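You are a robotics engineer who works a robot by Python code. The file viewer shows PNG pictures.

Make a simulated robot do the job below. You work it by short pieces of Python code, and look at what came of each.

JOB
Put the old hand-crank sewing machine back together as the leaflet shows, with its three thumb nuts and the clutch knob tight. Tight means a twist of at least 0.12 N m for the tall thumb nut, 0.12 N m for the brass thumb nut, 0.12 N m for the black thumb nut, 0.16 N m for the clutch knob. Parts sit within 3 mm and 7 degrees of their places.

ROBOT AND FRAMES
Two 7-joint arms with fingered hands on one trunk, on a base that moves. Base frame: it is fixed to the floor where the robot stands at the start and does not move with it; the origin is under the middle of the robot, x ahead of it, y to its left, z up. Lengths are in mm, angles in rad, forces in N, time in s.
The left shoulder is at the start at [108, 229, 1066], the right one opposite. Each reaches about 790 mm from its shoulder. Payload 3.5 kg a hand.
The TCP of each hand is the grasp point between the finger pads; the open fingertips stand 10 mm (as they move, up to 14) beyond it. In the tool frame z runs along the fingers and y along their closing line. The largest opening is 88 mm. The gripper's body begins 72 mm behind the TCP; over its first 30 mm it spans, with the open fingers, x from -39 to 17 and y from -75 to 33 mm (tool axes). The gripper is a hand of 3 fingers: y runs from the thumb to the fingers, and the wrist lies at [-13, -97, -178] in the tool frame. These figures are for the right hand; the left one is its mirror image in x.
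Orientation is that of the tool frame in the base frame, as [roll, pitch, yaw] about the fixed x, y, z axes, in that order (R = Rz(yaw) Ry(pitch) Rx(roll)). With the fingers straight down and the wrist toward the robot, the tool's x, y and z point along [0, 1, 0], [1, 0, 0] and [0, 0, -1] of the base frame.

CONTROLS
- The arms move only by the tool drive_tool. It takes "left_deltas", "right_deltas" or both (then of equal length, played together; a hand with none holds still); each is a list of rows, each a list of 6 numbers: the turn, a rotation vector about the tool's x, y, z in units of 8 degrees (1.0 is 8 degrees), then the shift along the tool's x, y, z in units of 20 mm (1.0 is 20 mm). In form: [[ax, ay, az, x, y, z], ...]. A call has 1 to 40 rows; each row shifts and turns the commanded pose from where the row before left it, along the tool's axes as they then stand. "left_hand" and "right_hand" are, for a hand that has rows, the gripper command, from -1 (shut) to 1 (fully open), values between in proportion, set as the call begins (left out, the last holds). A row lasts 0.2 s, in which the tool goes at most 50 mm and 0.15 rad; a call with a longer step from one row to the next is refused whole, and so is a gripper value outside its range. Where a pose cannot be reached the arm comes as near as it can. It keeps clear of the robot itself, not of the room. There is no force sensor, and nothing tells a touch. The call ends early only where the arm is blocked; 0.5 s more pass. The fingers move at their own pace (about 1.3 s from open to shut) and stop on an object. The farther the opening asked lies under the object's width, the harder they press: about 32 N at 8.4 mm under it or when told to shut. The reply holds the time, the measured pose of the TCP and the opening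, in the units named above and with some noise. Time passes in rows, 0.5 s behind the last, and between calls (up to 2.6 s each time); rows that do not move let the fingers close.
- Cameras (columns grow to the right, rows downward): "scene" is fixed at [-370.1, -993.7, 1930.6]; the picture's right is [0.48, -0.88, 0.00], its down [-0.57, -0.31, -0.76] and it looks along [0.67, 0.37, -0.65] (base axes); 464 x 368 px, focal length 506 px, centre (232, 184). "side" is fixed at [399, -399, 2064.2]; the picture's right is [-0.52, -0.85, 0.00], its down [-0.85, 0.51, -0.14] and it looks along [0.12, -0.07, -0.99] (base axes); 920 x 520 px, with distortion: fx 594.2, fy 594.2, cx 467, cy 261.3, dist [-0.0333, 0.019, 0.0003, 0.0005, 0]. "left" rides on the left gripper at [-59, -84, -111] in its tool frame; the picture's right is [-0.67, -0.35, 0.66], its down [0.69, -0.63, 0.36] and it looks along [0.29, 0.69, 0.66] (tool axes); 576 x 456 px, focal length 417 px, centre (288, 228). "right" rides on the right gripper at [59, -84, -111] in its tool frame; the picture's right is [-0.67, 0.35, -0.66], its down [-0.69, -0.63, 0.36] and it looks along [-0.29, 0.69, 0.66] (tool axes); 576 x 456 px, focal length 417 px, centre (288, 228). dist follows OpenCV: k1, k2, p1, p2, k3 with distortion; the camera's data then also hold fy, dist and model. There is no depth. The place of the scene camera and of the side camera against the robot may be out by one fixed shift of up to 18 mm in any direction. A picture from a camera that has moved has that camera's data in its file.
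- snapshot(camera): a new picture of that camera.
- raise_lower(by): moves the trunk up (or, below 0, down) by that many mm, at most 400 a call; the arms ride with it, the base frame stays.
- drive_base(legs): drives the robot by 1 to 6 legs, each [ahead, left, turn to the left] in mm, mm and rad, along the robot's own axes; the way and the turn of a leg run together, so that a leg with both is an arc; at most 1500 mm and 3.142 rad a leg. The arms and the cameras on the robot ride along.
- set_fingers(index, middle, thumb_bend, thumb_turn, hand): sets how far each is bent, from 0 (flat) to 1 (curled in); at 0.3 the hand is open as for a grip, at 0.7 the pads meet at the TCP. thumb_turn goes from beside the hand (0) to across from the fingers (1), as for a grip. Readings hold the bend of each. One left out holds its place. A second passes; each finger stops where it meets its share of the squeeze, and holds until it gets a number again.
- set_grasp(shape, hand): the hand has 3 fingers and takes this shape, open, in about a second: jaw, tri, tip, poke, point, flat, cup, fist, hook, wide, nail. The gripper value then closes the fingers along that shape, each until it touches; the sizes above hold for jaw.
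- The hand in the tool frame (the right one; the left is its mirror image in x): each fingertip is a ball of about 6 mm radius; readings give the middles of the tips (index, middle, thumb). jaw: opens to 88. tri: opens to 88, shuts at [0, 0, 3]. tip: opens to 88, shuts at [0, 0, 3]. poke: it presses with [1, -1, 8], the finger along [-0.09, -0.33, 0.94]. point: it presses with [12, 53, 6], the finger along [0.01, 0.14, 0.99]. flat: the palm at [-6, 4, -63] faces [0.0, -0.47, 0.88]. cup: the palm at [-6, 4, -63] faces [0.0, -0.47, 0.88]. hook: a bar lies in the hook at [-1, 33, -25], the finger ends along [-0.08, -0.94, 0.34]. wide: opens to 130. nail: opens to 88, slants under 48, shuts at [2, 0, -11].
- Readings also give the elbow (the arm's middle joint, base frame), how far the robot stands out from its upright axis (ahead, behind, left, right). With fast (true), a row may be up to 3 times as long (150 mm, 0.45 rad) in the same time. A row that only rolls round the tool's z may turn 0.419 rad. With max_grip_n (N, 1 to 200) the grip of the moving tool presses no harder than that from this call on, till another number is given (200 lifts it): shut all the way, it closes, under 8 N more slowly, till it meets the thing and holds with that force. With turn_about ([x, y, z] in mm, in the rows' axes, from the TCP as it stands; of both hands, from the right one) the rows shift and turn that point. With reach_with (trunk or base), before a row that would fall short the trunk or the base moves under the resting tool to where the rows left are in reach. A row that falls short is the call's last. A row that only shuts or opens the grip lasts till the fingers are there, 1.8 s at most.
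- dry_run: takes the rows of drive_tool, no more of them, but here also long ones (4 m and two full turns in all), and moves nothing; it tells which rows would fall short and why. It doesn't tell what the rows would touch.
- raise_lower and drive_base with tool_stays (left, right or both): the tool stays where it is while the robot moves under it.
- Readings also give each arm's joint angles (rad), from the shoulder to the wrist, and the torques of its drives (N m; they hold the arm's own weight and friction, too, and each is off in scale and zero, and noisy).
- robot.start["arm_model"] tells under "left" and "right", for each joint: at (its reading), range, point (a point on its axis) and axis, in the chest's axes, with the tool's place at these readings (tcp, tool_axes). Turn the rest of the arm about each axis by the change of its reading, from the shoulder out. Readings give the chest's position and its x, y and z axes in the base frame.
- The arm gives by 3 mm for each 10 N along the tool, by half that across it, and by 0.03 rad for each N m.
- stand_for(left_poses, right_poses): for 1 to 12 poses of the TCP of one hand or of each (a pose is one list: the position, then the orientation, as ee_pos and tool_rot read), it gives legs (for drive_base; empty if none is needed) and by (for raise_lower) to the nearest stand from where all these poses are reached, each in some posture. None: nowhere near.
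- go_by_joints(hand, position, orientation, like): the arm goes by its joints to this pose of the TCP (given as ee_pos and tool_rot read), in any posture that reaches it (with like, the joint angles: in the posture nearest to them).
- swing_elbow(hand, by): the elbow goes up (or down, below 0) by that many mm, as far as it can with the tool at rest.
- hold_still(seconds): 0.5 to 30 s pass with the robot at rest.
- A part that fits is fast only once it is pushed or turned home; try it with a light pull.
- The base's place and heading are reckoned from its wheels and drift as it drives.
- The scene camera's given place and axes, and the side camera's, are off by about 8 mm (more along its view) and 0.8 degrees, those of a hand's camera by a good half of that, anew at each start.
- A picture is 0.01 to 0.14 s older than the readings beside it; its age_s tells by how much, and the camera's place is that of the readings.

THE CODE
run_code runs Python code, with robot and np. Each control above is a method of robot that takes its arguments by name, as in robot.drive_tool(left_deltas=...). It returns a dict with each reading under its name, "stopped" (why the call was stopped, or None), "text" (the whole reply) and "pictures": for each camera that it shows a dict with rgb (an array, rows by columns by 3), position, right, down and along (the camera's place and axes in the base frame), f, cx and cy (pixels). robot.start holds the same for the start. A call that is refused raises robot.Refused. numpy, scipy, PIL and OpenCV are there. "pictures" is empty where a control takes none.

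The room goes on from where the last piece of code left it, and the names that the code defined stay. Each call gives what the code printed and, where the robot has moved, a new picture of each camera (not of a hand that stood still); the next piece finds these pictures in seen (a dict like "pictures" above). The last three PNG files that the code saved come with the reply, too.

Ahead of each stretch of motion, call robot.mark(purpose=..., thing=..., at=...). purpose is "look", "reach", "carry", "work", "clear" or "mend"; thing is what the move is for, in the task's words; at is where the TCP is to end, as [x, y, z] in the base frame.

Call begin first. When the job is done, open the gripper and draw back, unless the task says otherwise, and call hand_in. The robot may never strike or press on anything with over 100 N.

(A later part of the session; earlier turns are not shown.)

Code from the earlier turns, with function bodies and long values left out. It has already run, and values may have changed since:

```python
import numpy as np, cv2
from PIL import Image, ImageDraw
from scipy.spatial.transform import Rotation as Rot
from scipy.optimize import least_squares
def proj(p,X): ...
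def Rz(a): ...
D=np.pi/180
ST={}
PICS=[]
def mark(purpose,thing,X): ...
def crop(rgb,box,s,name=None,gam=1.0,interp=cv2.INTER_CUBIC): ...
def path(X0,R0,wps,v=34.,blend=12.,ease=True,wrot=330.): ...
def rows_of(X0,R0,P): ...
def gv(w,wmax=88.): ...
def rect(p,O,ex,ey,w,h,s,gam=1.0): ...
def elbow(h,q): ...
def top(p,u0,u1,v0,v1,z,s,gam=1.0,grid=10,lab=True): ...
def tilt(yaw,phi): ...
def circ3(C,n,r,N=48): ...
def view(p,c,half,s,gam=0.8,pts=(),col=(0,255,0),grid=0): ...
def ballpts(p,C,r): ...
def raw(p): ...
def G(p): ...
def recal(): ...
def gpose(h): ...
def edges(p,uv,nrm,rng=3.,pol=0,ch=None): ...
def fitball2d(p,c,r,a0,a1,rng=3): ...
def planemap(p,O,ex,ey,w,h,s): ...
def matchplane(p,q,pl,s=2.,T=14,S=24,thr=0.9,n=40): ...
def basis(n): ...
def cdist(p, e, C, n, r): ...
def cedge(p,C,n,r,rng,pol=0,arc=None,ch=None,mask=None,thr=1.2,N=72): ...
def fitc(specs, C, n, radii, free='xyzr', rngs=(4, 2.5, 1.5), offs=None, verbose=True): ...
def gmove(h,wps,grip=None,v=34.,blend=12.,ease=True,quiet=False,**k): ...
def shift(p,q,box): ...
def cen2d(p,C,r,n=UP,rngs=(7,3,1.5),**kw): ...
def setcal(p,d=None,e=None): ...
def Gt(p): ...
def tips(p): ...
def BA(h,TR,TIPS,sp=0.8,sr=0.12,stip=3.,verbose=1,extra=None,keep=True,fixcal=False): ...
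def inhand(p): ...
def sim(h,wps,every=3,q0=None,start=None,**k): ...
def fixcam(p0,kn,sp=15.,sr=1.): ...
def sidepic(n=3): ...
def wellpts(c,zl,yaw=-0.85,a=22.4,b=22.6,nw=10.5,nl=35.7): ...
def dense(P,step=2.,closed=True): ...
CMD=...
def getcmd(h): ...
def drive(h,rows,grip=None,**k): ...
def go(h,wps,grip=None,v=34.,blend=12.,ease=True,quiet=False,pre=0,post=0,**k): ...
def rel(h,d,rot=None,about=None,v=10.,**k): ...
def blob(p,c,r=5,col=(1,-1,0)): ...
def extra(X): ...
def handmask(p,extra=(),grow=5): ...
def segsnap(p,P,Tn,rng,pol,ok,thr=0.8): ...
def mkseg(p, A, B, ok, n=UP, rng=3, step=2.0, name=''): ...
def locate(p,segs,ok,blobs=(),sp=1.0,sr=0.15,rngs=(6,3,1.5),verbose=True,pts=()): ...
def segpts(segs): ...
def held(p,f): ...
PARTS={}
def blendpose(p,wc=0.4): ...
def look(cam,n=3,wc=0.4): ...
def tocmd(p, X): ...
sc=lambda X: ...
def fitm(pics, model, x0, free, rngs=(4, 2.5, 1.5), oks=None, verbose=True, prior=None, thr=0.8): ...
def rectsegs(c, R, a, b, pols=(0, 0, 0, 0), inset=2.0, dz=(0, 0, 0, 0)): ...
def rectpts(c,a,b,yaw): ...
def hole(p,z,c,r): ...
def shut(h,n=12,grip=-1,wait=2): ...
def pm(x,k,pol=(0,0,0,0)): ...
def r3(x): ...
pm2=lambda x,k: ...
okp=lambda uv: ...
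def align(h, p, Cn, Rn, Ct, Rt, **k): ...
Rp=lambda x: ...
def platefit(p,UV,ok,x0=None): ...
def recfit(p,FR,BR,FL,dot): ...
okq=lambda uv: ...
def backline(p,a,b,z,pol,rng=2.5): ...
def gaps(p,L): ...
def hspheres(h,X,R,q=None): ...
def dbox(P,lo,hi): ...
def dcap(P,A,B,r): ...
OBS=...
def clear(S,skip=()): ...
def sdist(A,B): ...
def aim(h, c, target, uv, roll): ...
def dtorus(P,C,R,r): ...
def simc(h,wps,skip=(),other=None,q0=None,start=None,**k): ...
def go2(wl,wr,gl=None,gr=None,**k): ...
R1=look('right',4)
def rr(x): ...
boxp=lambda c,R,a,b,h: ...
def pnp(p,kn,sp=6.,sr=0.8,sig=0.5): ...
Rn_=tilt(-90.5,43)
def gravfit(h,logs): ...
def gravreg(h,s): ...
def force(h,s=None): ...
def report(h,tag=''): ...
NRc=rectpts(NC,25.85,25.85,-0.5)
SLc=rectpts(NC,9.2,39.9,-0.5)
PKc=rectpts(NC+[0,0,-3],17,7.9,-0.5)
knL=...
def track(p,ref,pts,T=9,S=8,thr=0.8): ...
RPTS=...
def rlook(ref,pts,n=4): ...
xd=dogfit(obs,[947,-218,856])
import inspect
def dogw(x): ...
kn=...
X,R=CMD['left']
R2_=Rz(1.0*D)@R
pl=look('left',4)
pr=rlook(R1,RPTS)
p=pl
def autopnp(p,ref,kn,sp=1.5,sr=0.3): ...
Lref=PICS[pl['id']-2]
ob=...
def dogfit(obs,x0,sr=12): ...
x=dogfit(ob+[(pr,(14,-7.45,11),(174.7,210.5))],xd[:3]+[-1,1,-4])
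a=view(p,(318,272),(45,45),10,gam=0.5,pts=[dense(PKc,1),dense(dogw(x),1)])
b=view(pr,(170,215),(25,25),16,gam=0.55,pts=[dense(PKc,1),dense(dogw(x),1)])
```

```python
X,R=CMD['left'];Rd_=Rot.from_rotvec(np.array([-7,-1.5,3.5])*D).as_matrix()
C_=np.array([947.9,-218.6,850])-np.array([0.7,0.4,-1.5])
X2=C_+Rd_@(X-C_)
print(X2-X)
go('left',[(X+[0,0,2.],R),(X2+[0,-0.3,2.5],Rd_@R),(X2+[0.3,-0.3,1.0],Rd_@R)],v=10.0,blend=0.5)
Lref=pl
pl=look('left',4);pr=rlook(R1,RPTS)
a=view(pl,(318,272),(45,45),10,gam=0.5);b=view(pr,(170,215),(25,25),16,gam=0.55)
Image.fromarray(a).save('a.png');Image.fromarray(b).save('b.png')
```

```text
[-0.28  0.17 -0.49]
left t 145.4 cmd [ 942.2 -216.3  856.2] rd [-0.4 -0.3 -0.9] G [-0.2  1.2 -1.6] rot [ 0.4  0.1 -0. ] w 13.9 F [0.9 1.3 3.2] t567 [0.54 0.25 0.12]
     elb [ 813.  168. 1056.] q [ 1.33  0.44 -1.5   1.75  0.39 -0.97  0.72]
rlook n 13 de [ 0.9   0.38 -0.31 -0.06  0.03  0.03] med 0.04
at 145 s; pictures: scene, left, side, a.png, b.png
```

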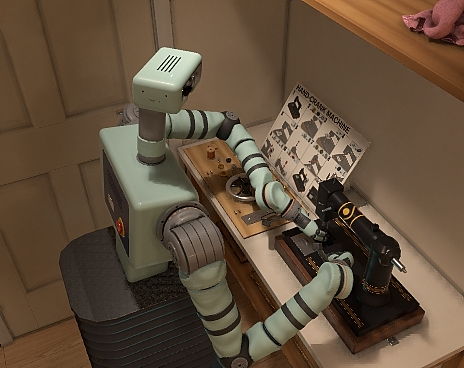

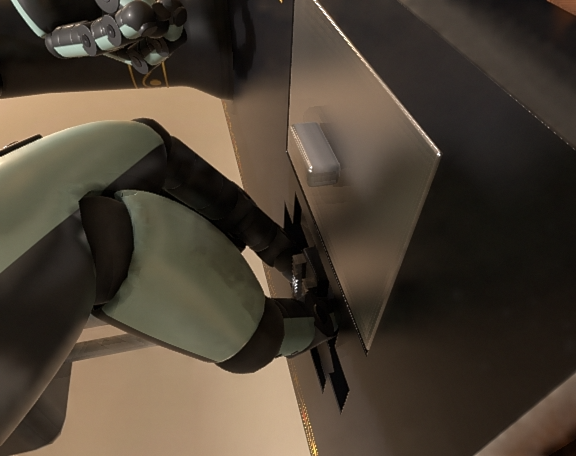

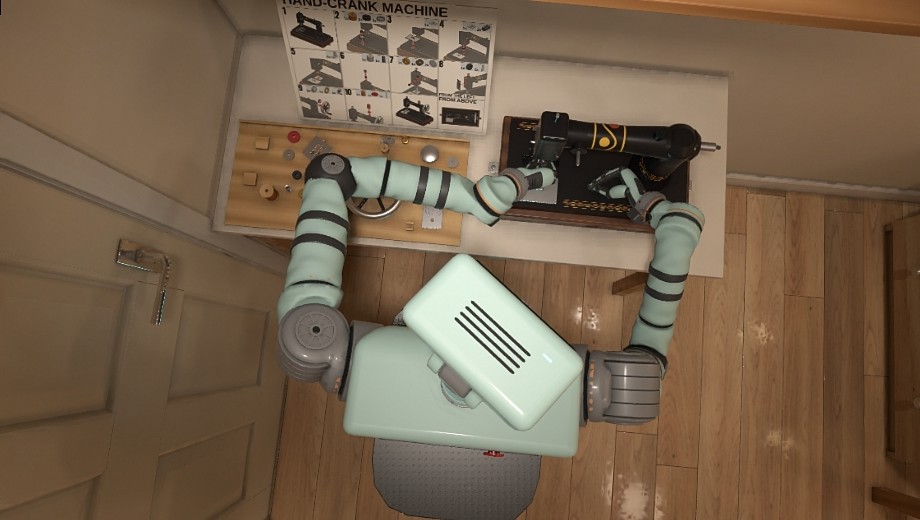

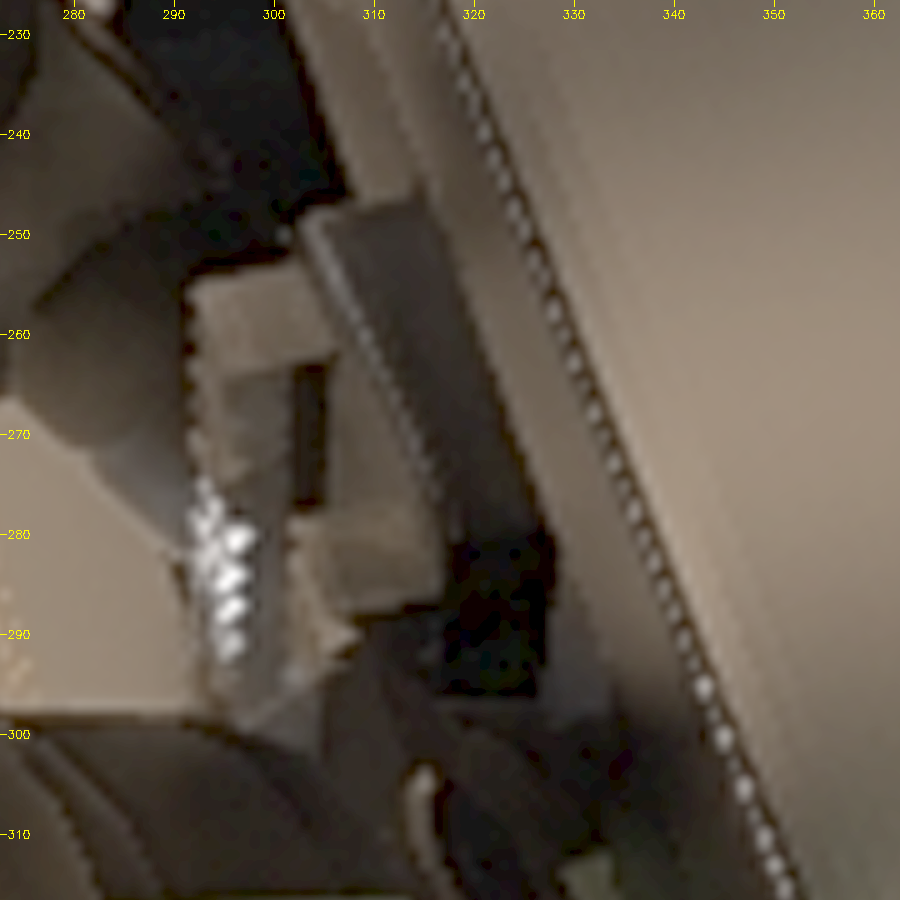

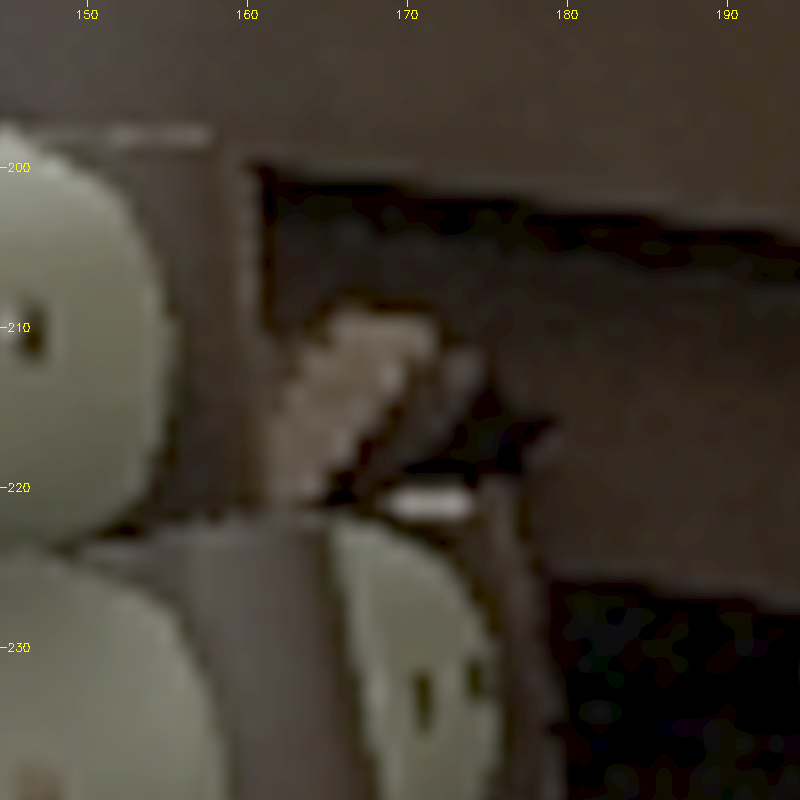

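```python
X,R=CMD['left']
drive('left',[[0]*6],gv(25))
print(ST['left_width'])
mark('clear','feed dog',X+[-22,0,22])
go('left',[(X+[-1,0,8],R),(X+[-22,0,22],Rn_)],v=14.0,blend=4)
pl=look('left',4);pr=rlook(R1,RPTS)
a=view(pl,proj(pl,(948,-218.5,852)),(70,70),6,gam=0.5);b=view(pr,(165,230),(60,50),8,gam=0.55)
Image.fromarray(a).save('a.png');Image.fromarray(b).save('b.png')
```

```text
23.3
left t 148.4 cmd [ 920.2 -216.3  878.2] rd [ 0.9 -0.1 -1.2] G [ 0.6  0.6 -1.5] rot [0.1 0.1 0. ] w 26.7 F [-1.2  2.   1.5] t567 [ 0.03  0.06 -0.01]
     elb [ 825.  158. 1096.] q [ 1.46  0.45 -1.54  1.83  0.62 -1.03  0.63]
rlook n 11 de [ 1.03  0.53 -0.35 -0.08 -0.02  0.04] med 0.07
at 148 s; pictures: scene, left, side, a.png, b.png
```

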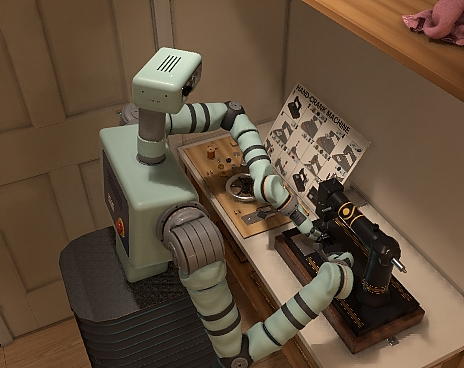

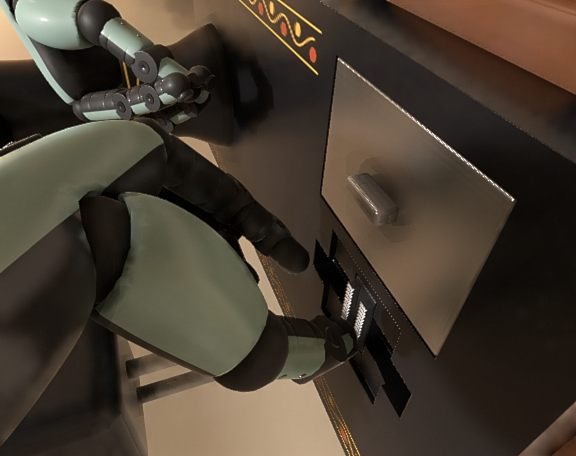

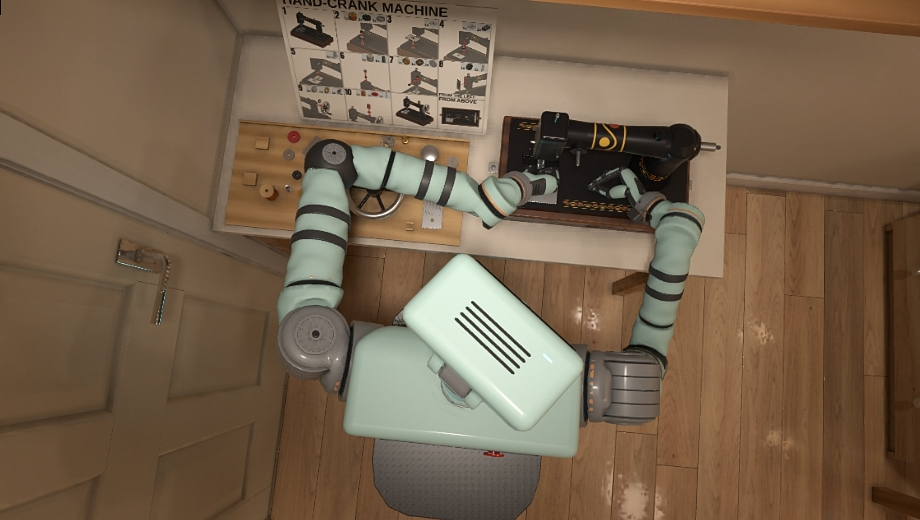

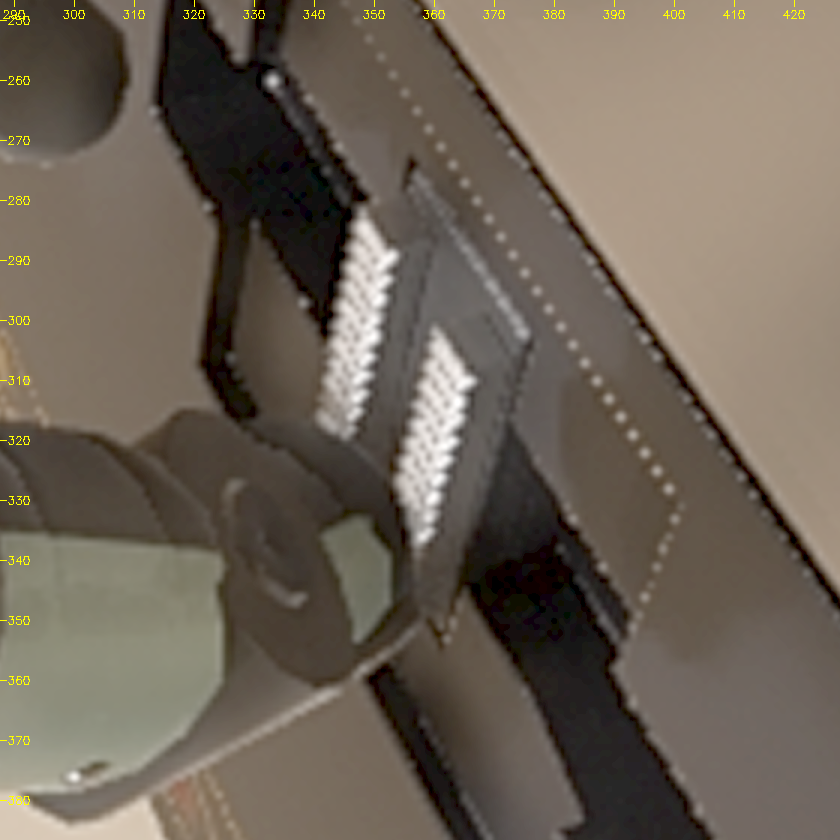

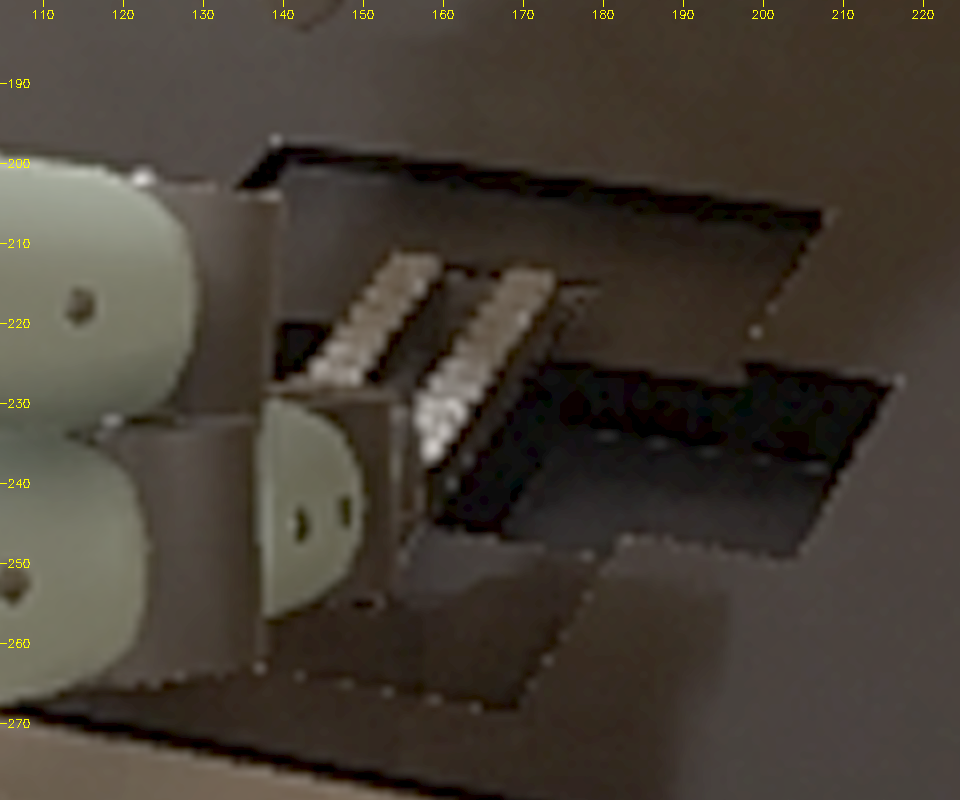

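```python
Ldog=pl;Rdog=pr
for p in PICS:
    print(p['id'],p['cam'],np.array(p['position']).round(),np.array(p['along']).round(2),p['st'].get('clock'))
print(PARTS)
```

```text
0 left [ 810. -206. 1382.] [ 0.7   0.28 -0.66] 3.2
1 right [ 756. -445. 1378.] [ 0.69 -0.29 -0.66] 3.2
2 left [ 787.  -84. 1148.] [ 0.73  0.16 -0.66] 5.7
3 left [ 856.  111. 1099.] [ 0.73  0.16 -0.66] 8.5
4 left [ 864.  273. 1109.] [ 0.67  0.34 -0.66] 10.5
5 left [ 865.  272. 1108.] [ 0.67  0.35 -0.66] 11.4
6 left [810. 299. 964.] [ 0.32  0.75 -0.58] 13.5
7 side [ 557.  -89. 2064.] [ 0.14  0.01 -0.99] 13.5
8 scene [  283. -1022.  1931.] [ 0.32  0.69 -0.65] 13.5
9 left [832. 300. 920.] [ 0.15  0.8  -0.58] 14.9
10 left [830. 299. 895.] [ 0.15  0.8  -0.58] 17.7
11 right [ 756. -442. 1380.] [ 0.69 -0.3  -0.66] 17.7
12 left [830. 299. 894.] [ 0.15  0.8  -0.58] 19.1
13 left [831. 300. 893.] [ 0.15  0.8  -0.58] 19.9
14 left [831. 300. 893.] [ 0.15  0.8  -0.58] 20.6
15 left [830. 300. 956.] [ 0.15  0.8  -0.58] 22.1
16 left [ 802.  -48. 1026.] [ 0.43 -0.69 -0.58] 28.3
17 side [ 557.  -89. 2064.] [ 0.14  0.01 -0.99] 28.3
18 side [ 557.  -89. 2064.] [ 0.14  0.01 -0.99] 28.3
19 left [ 809. -128.  982.] [ 0.4  -0.7  -0.59] 30.8
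20 left [ 810. -129.  961.] [ 0.41 -0.7  -0.59] 32.2
21 left [ 812. -130.  954.] [ 0.41 -0.7  -0.59] 33.2
22 left [ 812. -129.  947.] [ 0.4  -0.7  -0.59] 34.6
23 left [ 812. -129.  943.] [ 0.4  -0.7  -0.59] 35.5
24 left [ 806. -123.  984.] [ 0.4  -0.7  -0.59] 39.2
25 left [682. 356. 932.] [ 0.74 -0.33 -0.59] 44.3
26 left [679. 355. 925.] [ 0.74 -0.33 -0.59] 48.9
27 left [ 810. -130.  961.] [ 0.42 -0.69 -0.59] 53.8
28 left [ 808. -130.  947.] [ 0.42 -0.69 -0.59] 55.9
29 left [ 810. -133.  946.] [ 0.42 -0.69 -0.59] 57.2
30 left [ 804. -126.  981.] [ 0.42 -0.69 -0.59] 60.6
31 left [745. 333. 935.] [ 0.41  0.7  -0.59] 66.9
32 left [744. 331. 925.] [ 0.41  0.7  -0.59] 71.3
33 left [ 810. -131.  959.] [ 0.42 -0.7  -0.58] 78.3
34 left [ 811. -130.  949.] [ 0.42 -0.7  -0.58] 79.5
35 left [ 812. -130.  949.] [ 0.42 -0.7  -0.58] 80.4
36 left [ 805. -123.  980.] [ 0.42 -0.7  -0.58] 83.8
37 left [874. 348. 956.] [ 0.7   0.28 -0.66] 90.4
38 left [873. 346. 915.] [ 0.7   0.28 -0.66] 93.0
39 left [873. 347. 935.] [ 0.7   0.28 -0.66] 94.5
40 left [873. 347. 935.] [ 0.7   0.28 -0.66] 97.7
41 left [873. 352. 902.] [ 0.7   0.27 -0.66] 100.2
42 left [874. 352. 919.] [ 0.7   0.27 -0.66] 101.9
43 left [861. 286. 994.] [ 0.72  0.37 -0.58] 103.8
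44 left [ 796. -279.  960.] [ 0.72  0.37 -0.59] 108.9
45 left [ 803. -265.  961.] [ 0.71  0.26 -0.65] 110.8
46 left [ 810. -274.  961.] [ 0.67  0.35 -0.65] 112.7
47 left [ 809. -274.  961.] [ 0.67  0.35 -0.65] 113.7
48 left [ 806. -273.  959.] [ 0.68  0.33 -0.65] 115.4
49 left [ 799. -262.  959.] [ 0.72  0.25 -0.65] 117.5
50 left [ 787. -258.  986.] [ 0.72  0.25 -0.65] 120.9
51 side [ 557.  -89. 2064.] [ 0.14  0.01 -0.99] 120.9
52 left [834. 212. 891.] [ 0.91 -0.3  -0.28] 128.8
53 right [ 808. -371. 1025.] [ 0.64  0.29 -0.71] 128.8
54 left [836. 208. 841.] [ 0.91 -0.29 -0.28] 130.8
55 left [837. 208. 886.] [ 0.91 -0.29 -0.28] 134.1
56 left [ 835. -133.  907.] [ 0.66 -0.7  -0.28] 139.1
57 right [ 808. -371. 1025.] [ 0.64  0.29 -0.71] 139.1
58 right [ 808. -372. 1025.] [ 0.64  0.29 -0.71] 139.1
59 left [ 834. -133.  908.] [ 0.66 -0.7  -0.29] 139.1
60 right [ 808. -372. 1025.] [ 0.64  0.29 -0.71] 139.1
61 left [ 833. -132.  902.] [ 0.66 -0.7  -0.28] 140.5
62 right [ 808. -372. 1025.] [ 0.64  0.29 -0.71] 140.5
63 left [ 830. -130.  901.] [ 0.66 -0.7  -0.28] 142.0
64 right [ 808. -372. 1025.] [ 0.64  0.29 -0.71] 142.0
65 left [ 829. -133.  900.] [ 0.67 -0.69 -0.28] 143.8
66 right [ 808. -372. 1025.] [ 0.64  0.29 -0.71] 143.8
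67 left [ 823. -136.  886.] [ 0.71 -0.67 -0.19] 145.4
68 right [ 808. -372. 1025.] [ 0.64  0.29 -0.71] 145.4
69 left [ 809. -131.  921.] [ 0.66 -0.7  -0.29] 148.4
70 right [ 808. -372. 1025.] [ 0.64  0.29 -0.71] 148.4
{'case': array([790.48, 328.65, 799.3 ]), 'bobbin': array([783.99, 438.6 , 801.3 ]), 'slide': array([958.39, 401.83, 796.3 ]), 'nplate': array([948.48, 271.51, 796.3 ]), 'dog': array([975.69, 190.72, 796.3 ]), 'foot': array([984.58, 115.28, 808.3 ]), 'spring': array([857.64, 325.45, 808.3 ]), 'tall': array([887.49, 264.33, 803.3 ]), 'disc1': array([935.9 , 336.57, 790.3 ]), 'disc2': array([948.52, -29.33, 790.3 ]), 'tspring': array([988.03,  80.69, 798.3 ]), 'brass': array([848.22, 291.89, 796.3 ]), 'face': array([846.86,   4.07, 796.3 ]), 'black': array([889.51, 311.47, 796.3 ]), 'wheel': array([871.48, 136.22, 813.3 ]), 'washer': array([840.95, 252.23, 790.3 ]), 'knob': array([960.11,  22.61, 800.3 ]), 'pin': array([964.13, 123.03, 803.3 ]), 'felt': array([978.07, 330.7 , 790.3 ])}
at 148 s; pictures: none, as the robot has not moved
```

```python
O=np.array([1160.,340,1050]);ey=np.array([-130.,0,-268]);ey/=np.linalg.norm(ey);ex=np.array([0,-1.,0])
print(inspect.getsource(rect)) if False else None
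Image.fromarray(crop(PICS[3]['rgb'],(0,0,576,456),2)).save('a.png')
Image.fromarray(crop(PICS[4]['rgb'],(0,0,576,456),2)).save('b.png')
Image.fromarray(crop(PICS[2]['rgb'],(0,0,576,456),2)).save('c.png')
```

```text
at 148 s; pictures: a.png, b.png, c.png
```

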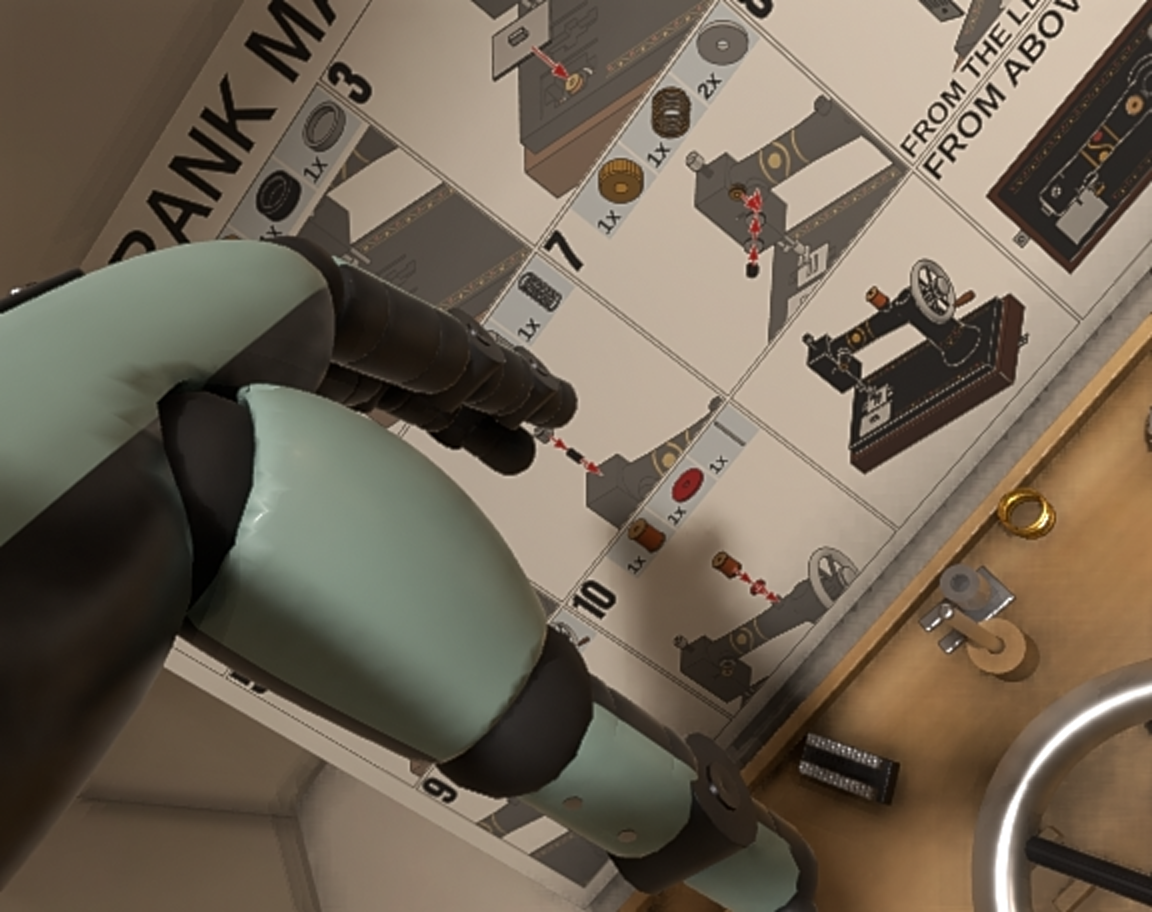

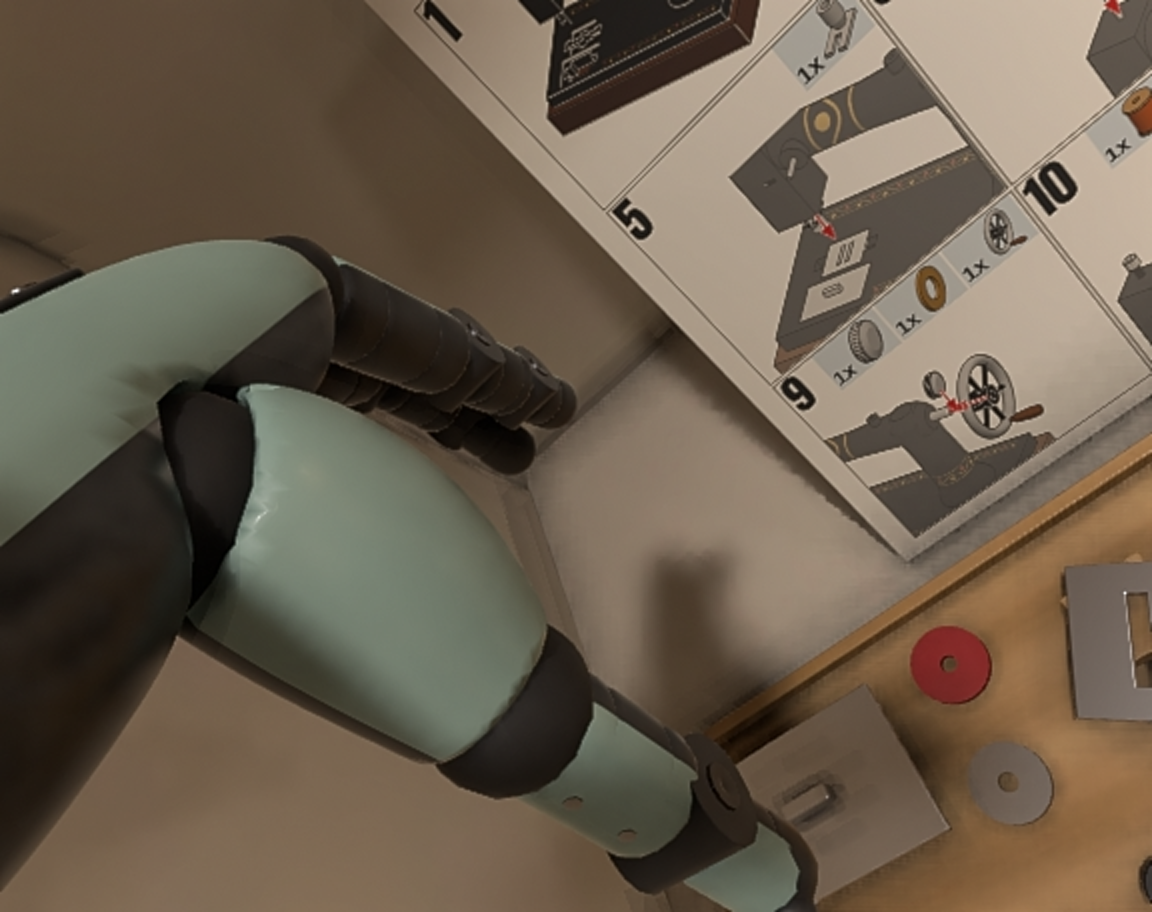

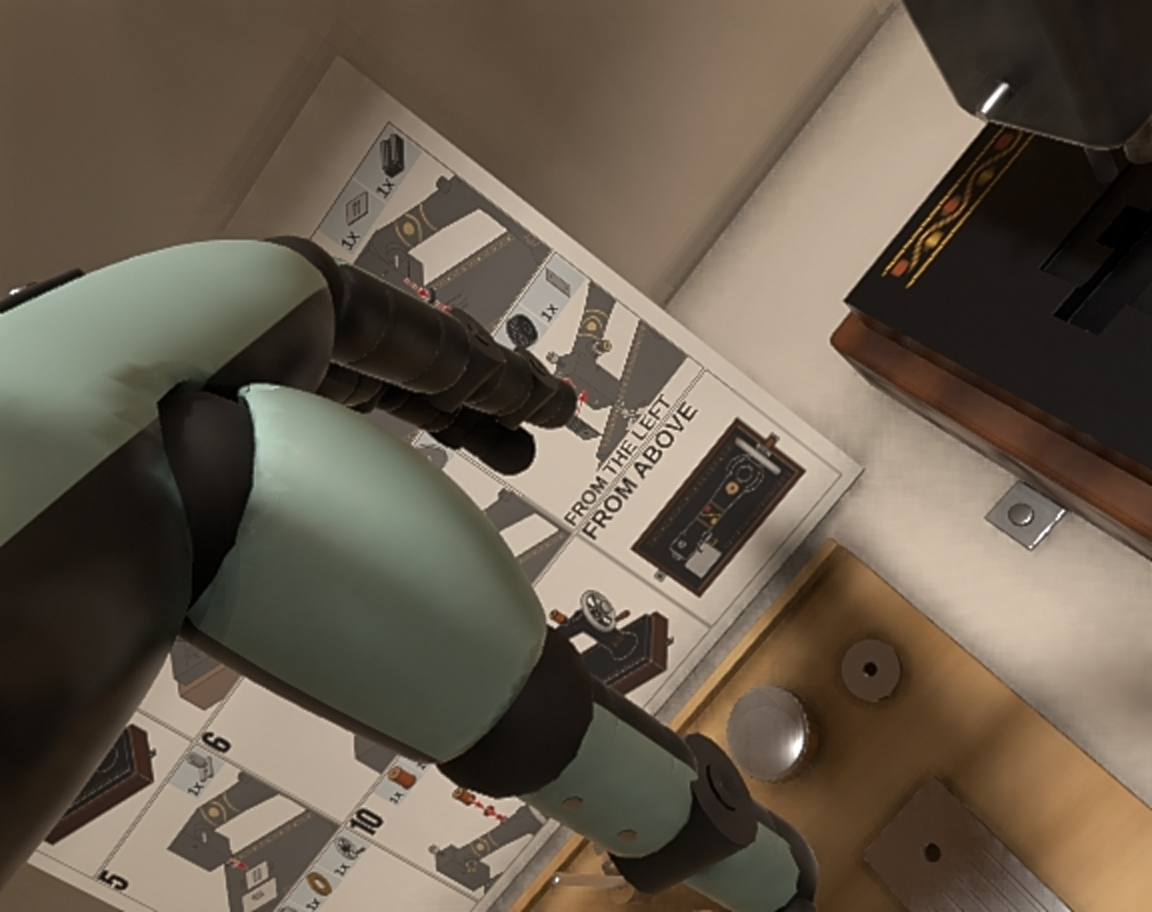

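```python
def leaf(p,c,half,s,rot,gam=0.8):
    M=cv2.getRotationMatrix2D(tuple(map(float,c)),rot,s);M[:,2]+=np.array([half*s,half*s])-np.array(c)
    im=cv2.warpAffine(p['rgb'],M,(int(2*half*s),)*2,flags=cv2.INTER_LANCZOS4)
    return (255*(im/255.)**gam).astype(np.uint8)
a=leaf(PICS[4],(415,115),40,11,-45);a2=leaf(PICS[5],(415,115),40,11,-45)
b=leaf(PICS[3],(400,125),35,12,-50)
c=leaf(PICS[3],(435,195),35,12,-50)
Image.fromarray(a).save('a.png');Image.fromarray(b).save('b.png');Image.fromarray(c).save('c.png')
```

```text
at 148 s; pictures: a.png, b.png, c.png
```

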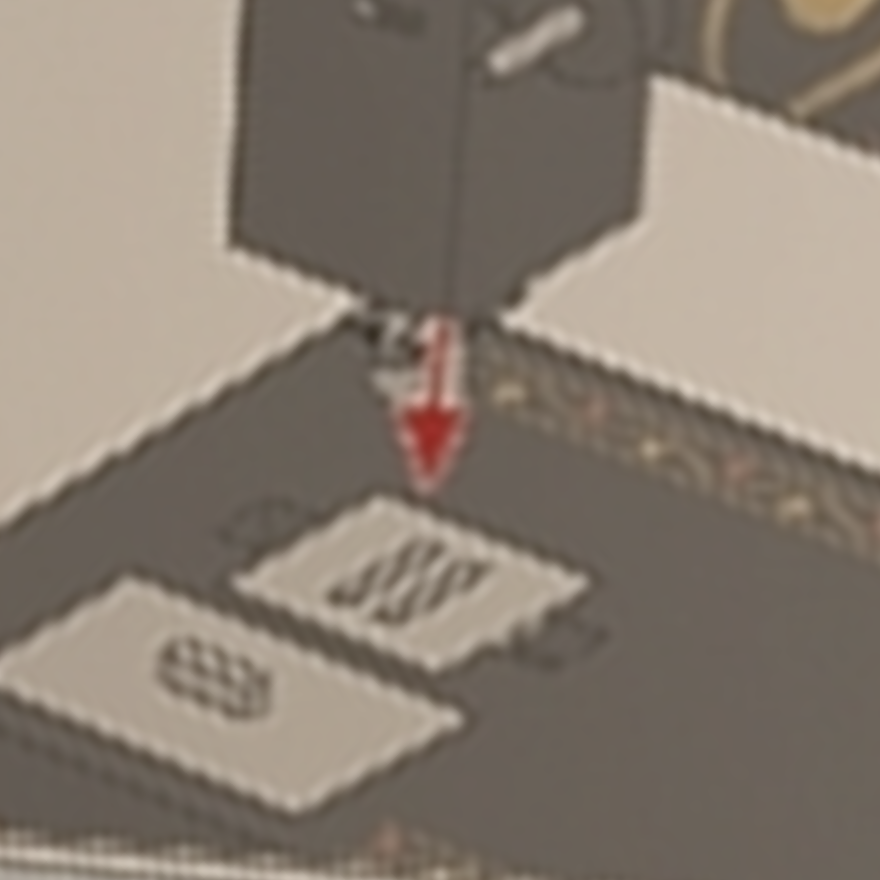

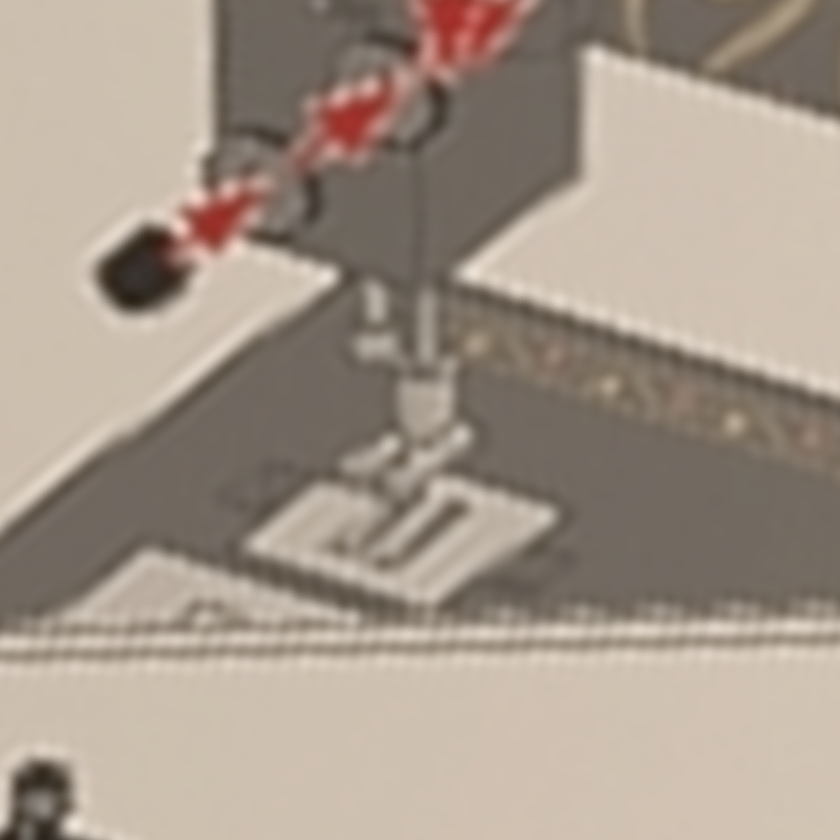

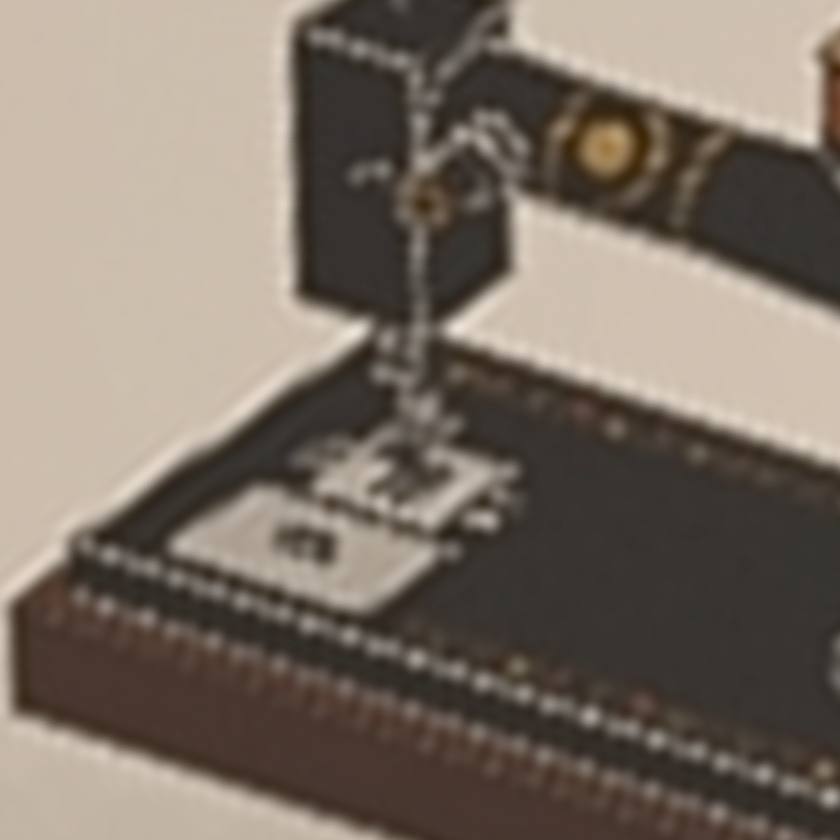

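```python
ims=[]
for i in (4,37,39,43,52,55):
    p=PICS[i];uv=proj(p,(948.5,271.5,797));print(i,uv)
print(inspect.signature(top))
ims=[top(PICS[i],895,1005,215,325,797,5) for i in (43,37)]
Image.fromarray(np.hstack(ims)).save('a.png')
Image.fromarray(crop(PICS[43]['rgb'],(0,0,576,456),2)).save('b.png')
Image.fromarray(crop(PICS[52]['rgb'],(0,0,576,456),2)).save('c.png')
```

```text
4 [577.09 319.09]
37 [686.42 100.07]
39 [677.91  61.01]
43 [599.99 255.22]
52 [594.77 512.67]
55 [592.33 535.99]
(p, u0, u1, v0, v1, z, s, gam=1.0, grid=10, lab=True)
at 148 s; pictures: a.png, b.png, c.png
```

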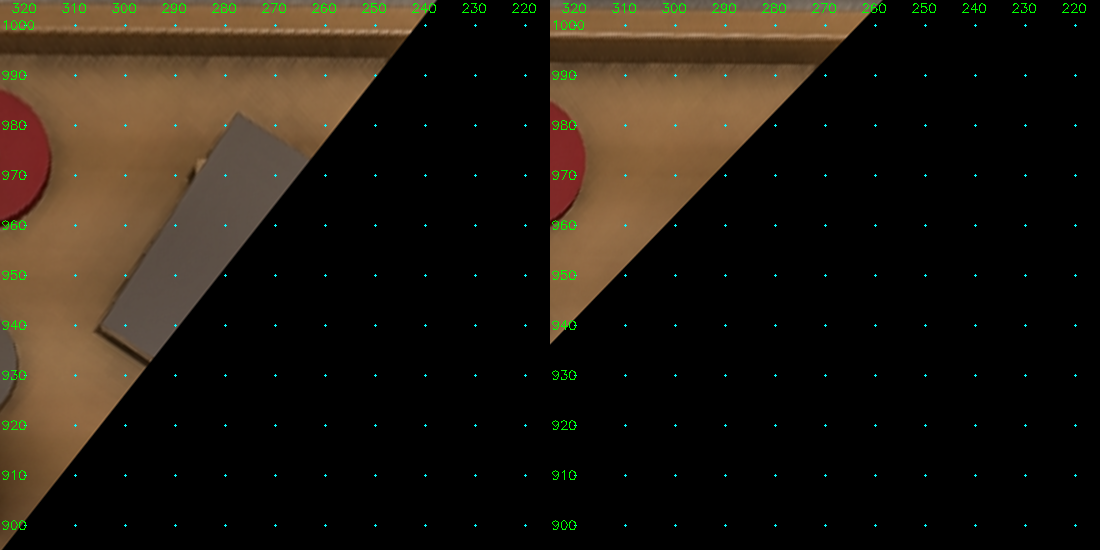

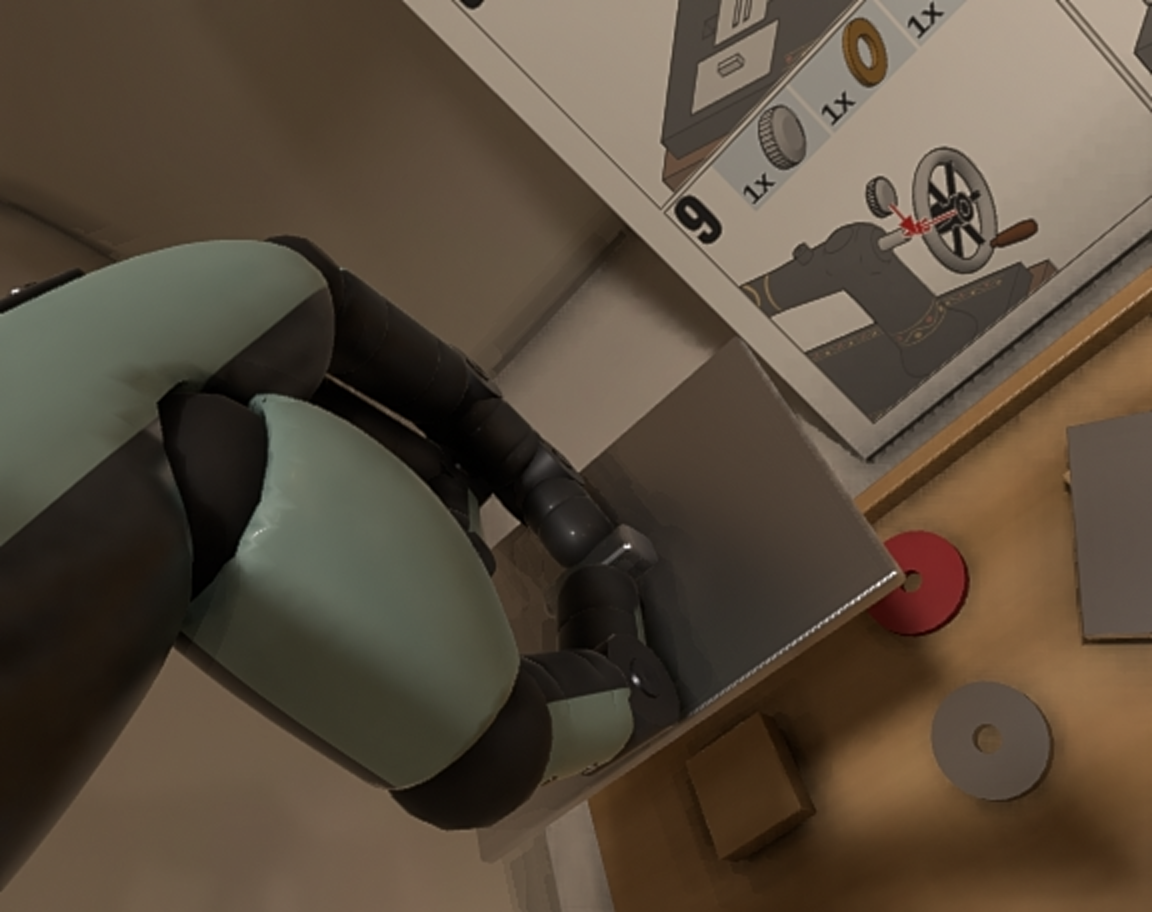

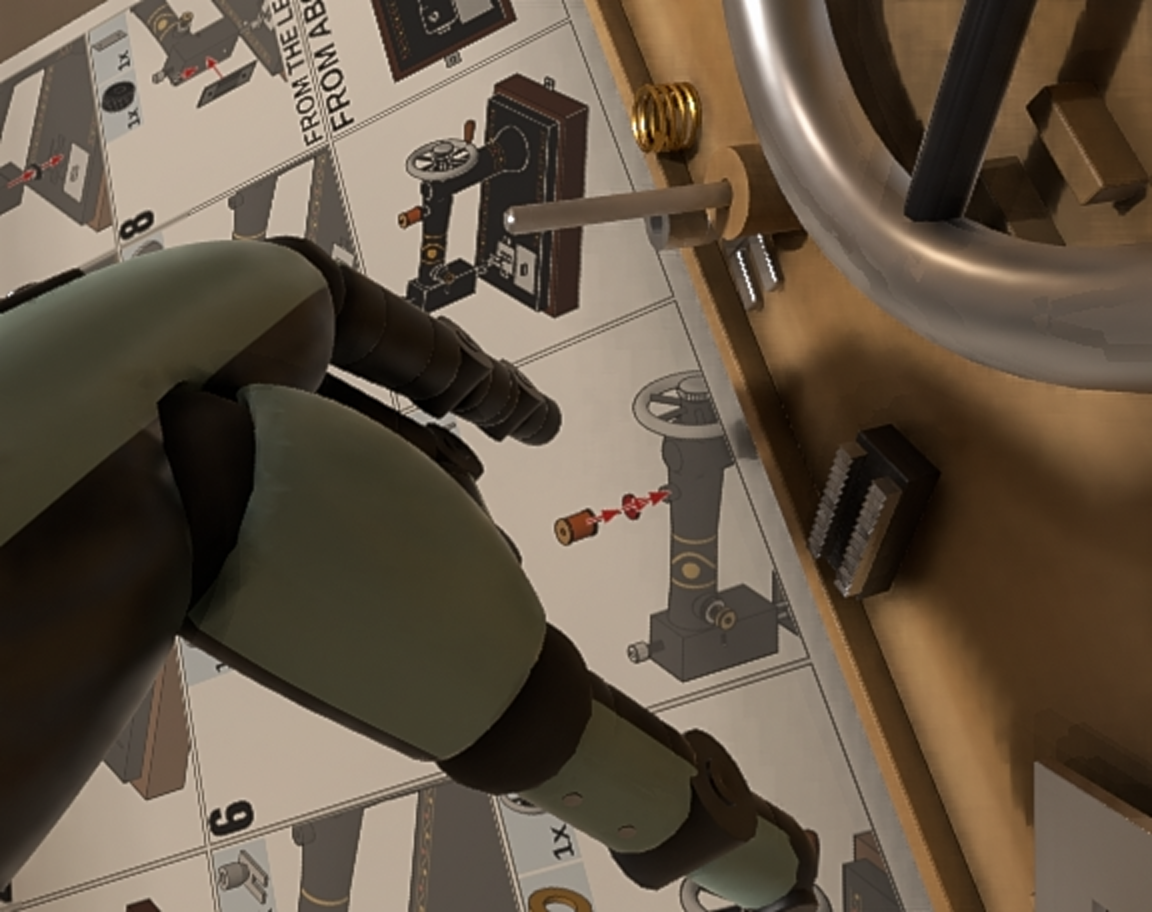

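```python
def dcyl(P,c,r,z0,z1):
    d=np.c_[np.linalg.norm(P[:,:2]-np.array(c[:2]),axis=1)-r,np.maximum(z0-P[:,2],P[:,2]-z1)];return np.linalg.norm(np.maximum(d,0),axis=1)+np.minimum(d.max(1),0)
OBS.update({'board':lambda P:dbox(P,(757,-52,780),(1003,456,789.2)),'rail':lambda P:dbox(P,(997,-52,780),(1003,456,797)),
'pin':lambda P:dcyl(P,(962,124),3,789,848),'stand':lambda P:dcyl(P,(962,124),10,789,805),'crank':lambda P:dcyl(P,(869,77),8,789,856),'wheel':lambda P:dcyl(P,(869,135),67,789,820),
'spool':lambda P:dcyl(P,(839.3,361),15,789,827),'pspring':lambda P:dcyl(P,(857.6,325.4),7,789,815),'tall':lambda P:dcyl(P,(887.5,264.3),10,789,810),
'black':lambda P:dcyl(P,(889.5,311.5),11,789,800),'brass':lambda P:dcyl(P,(848.2,291.9),11,789,800),'knob':lambda P:dcyl(P,(960,22.6),19,789,805),'tspring':lambda P:dcyl(P,(988,81),9,789,801),
'pbar':lambda P:dcyl(P,(958.5,-217.9),3.2,884.3,950),'nbar':lambda P:dcyl(P,(942,-218.7),5,904.6,950)})
Rg_=tilt(-123,43)
Xg=np.array([948.5,271.5,798.]);Xh=Xg+np.array([-12,8,45.])
W=[((890,-175,912),Rn_),((885,-110,930),Rn_),((935,30,930),tilt(-100,43)),((950,190,915),tilt(-117,43)),(Xh,Rg_)]
P,Q=simc('left',W,other=hspheres('right',*CMD['right']))
simc('left',[(Xg,Rg_)],start=(Xh,Rg_),q0=Q[-1]);
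```

```text
left rows 19 maxerr 0.2 dq 0.28 margin [0.95 0.88 0.03 0.24 2.19 1.59 2.31] q [ 1.63  1.32 -2.47  1.33  0.02  1.27 -0.61] elb [ 715.  373. 1200.]
   clear [(20.6, 'bed', 0, 0), (23.1, 'head', 5, 1), (23.2, 'door', 12, 18)] other 59
left rows 4 maxerr 0.1 dq 0.06 margin [1.35 1.26 0.11 1.16 2.77 1.58 2.33] q [ 1.48  1.2  -2.4   1.19  0.09  1.28 -0.67] elb [ 735.  359. 1161.]
   clear [(24.1, 'door', 12, 0), (-0.2, 'board', 0, 3)]
at 148 s; pictures: none, as the robot has not moved
```

```python
def dry(h,wps,**k):
    X0,R0=CMD[h];rows=rows_of(X0,R0,path(X0,R0,wps,**k))
    r=robot.dry_run(**{h+'_deltas':rows[:40]}); print(len(rows),r['text'][:900]); return r
r=dry('left',W+[(Xg,Rg_)])
print([k for k in r])
```

```text
20 every row is in reach
left fingertips at the last pose, as now bent (base frame): [[912.0, -346.0, 795.0], [923.0, -315.0, 833.0], [946.0, -332.0, 796.0]]
['stopped', 'text', 'every row is in reach', 'left fingertips at the last pose, as now bent (base frame)', 'pictures']
at 148 s; pictures: scene, side
```

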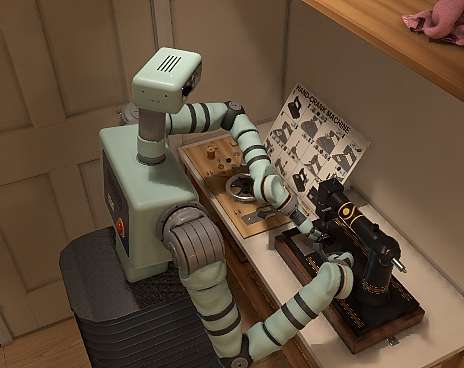

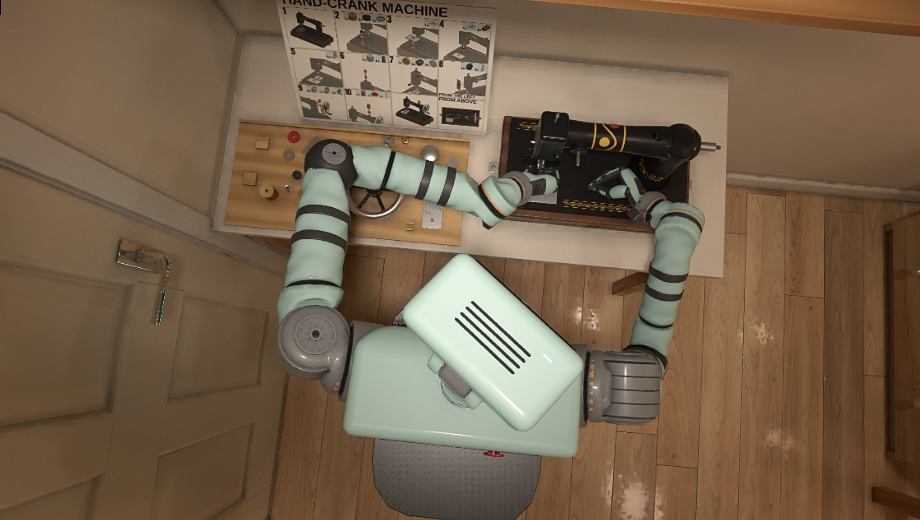

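```python
mark('reach','needle plate',Xg)
go('left',W,grip=gv(68))
pl=look('left',4);Lp1=pl
Image.fromarray(crop(pl['rgb'],(0,0,576,456),2)).save('a.png')
```

```text
left t 153.1 cmd [936.5 279.5 843. ] rd [2.4 0.8 0. ] G [ 2.1  0.1 -0.8] rot [-0.  -0.2  0. ] w 67.9 F [-0.8  1.1  0.8] t567 [ 0.27 -0.07  0.03]
     elb [ 692.  392. 1182.] q [ 1.44  1.41 -2.12  1.35 -0.21  1.22 -0.44]
at 153 s; pictures: scene, left, side, a.png
```

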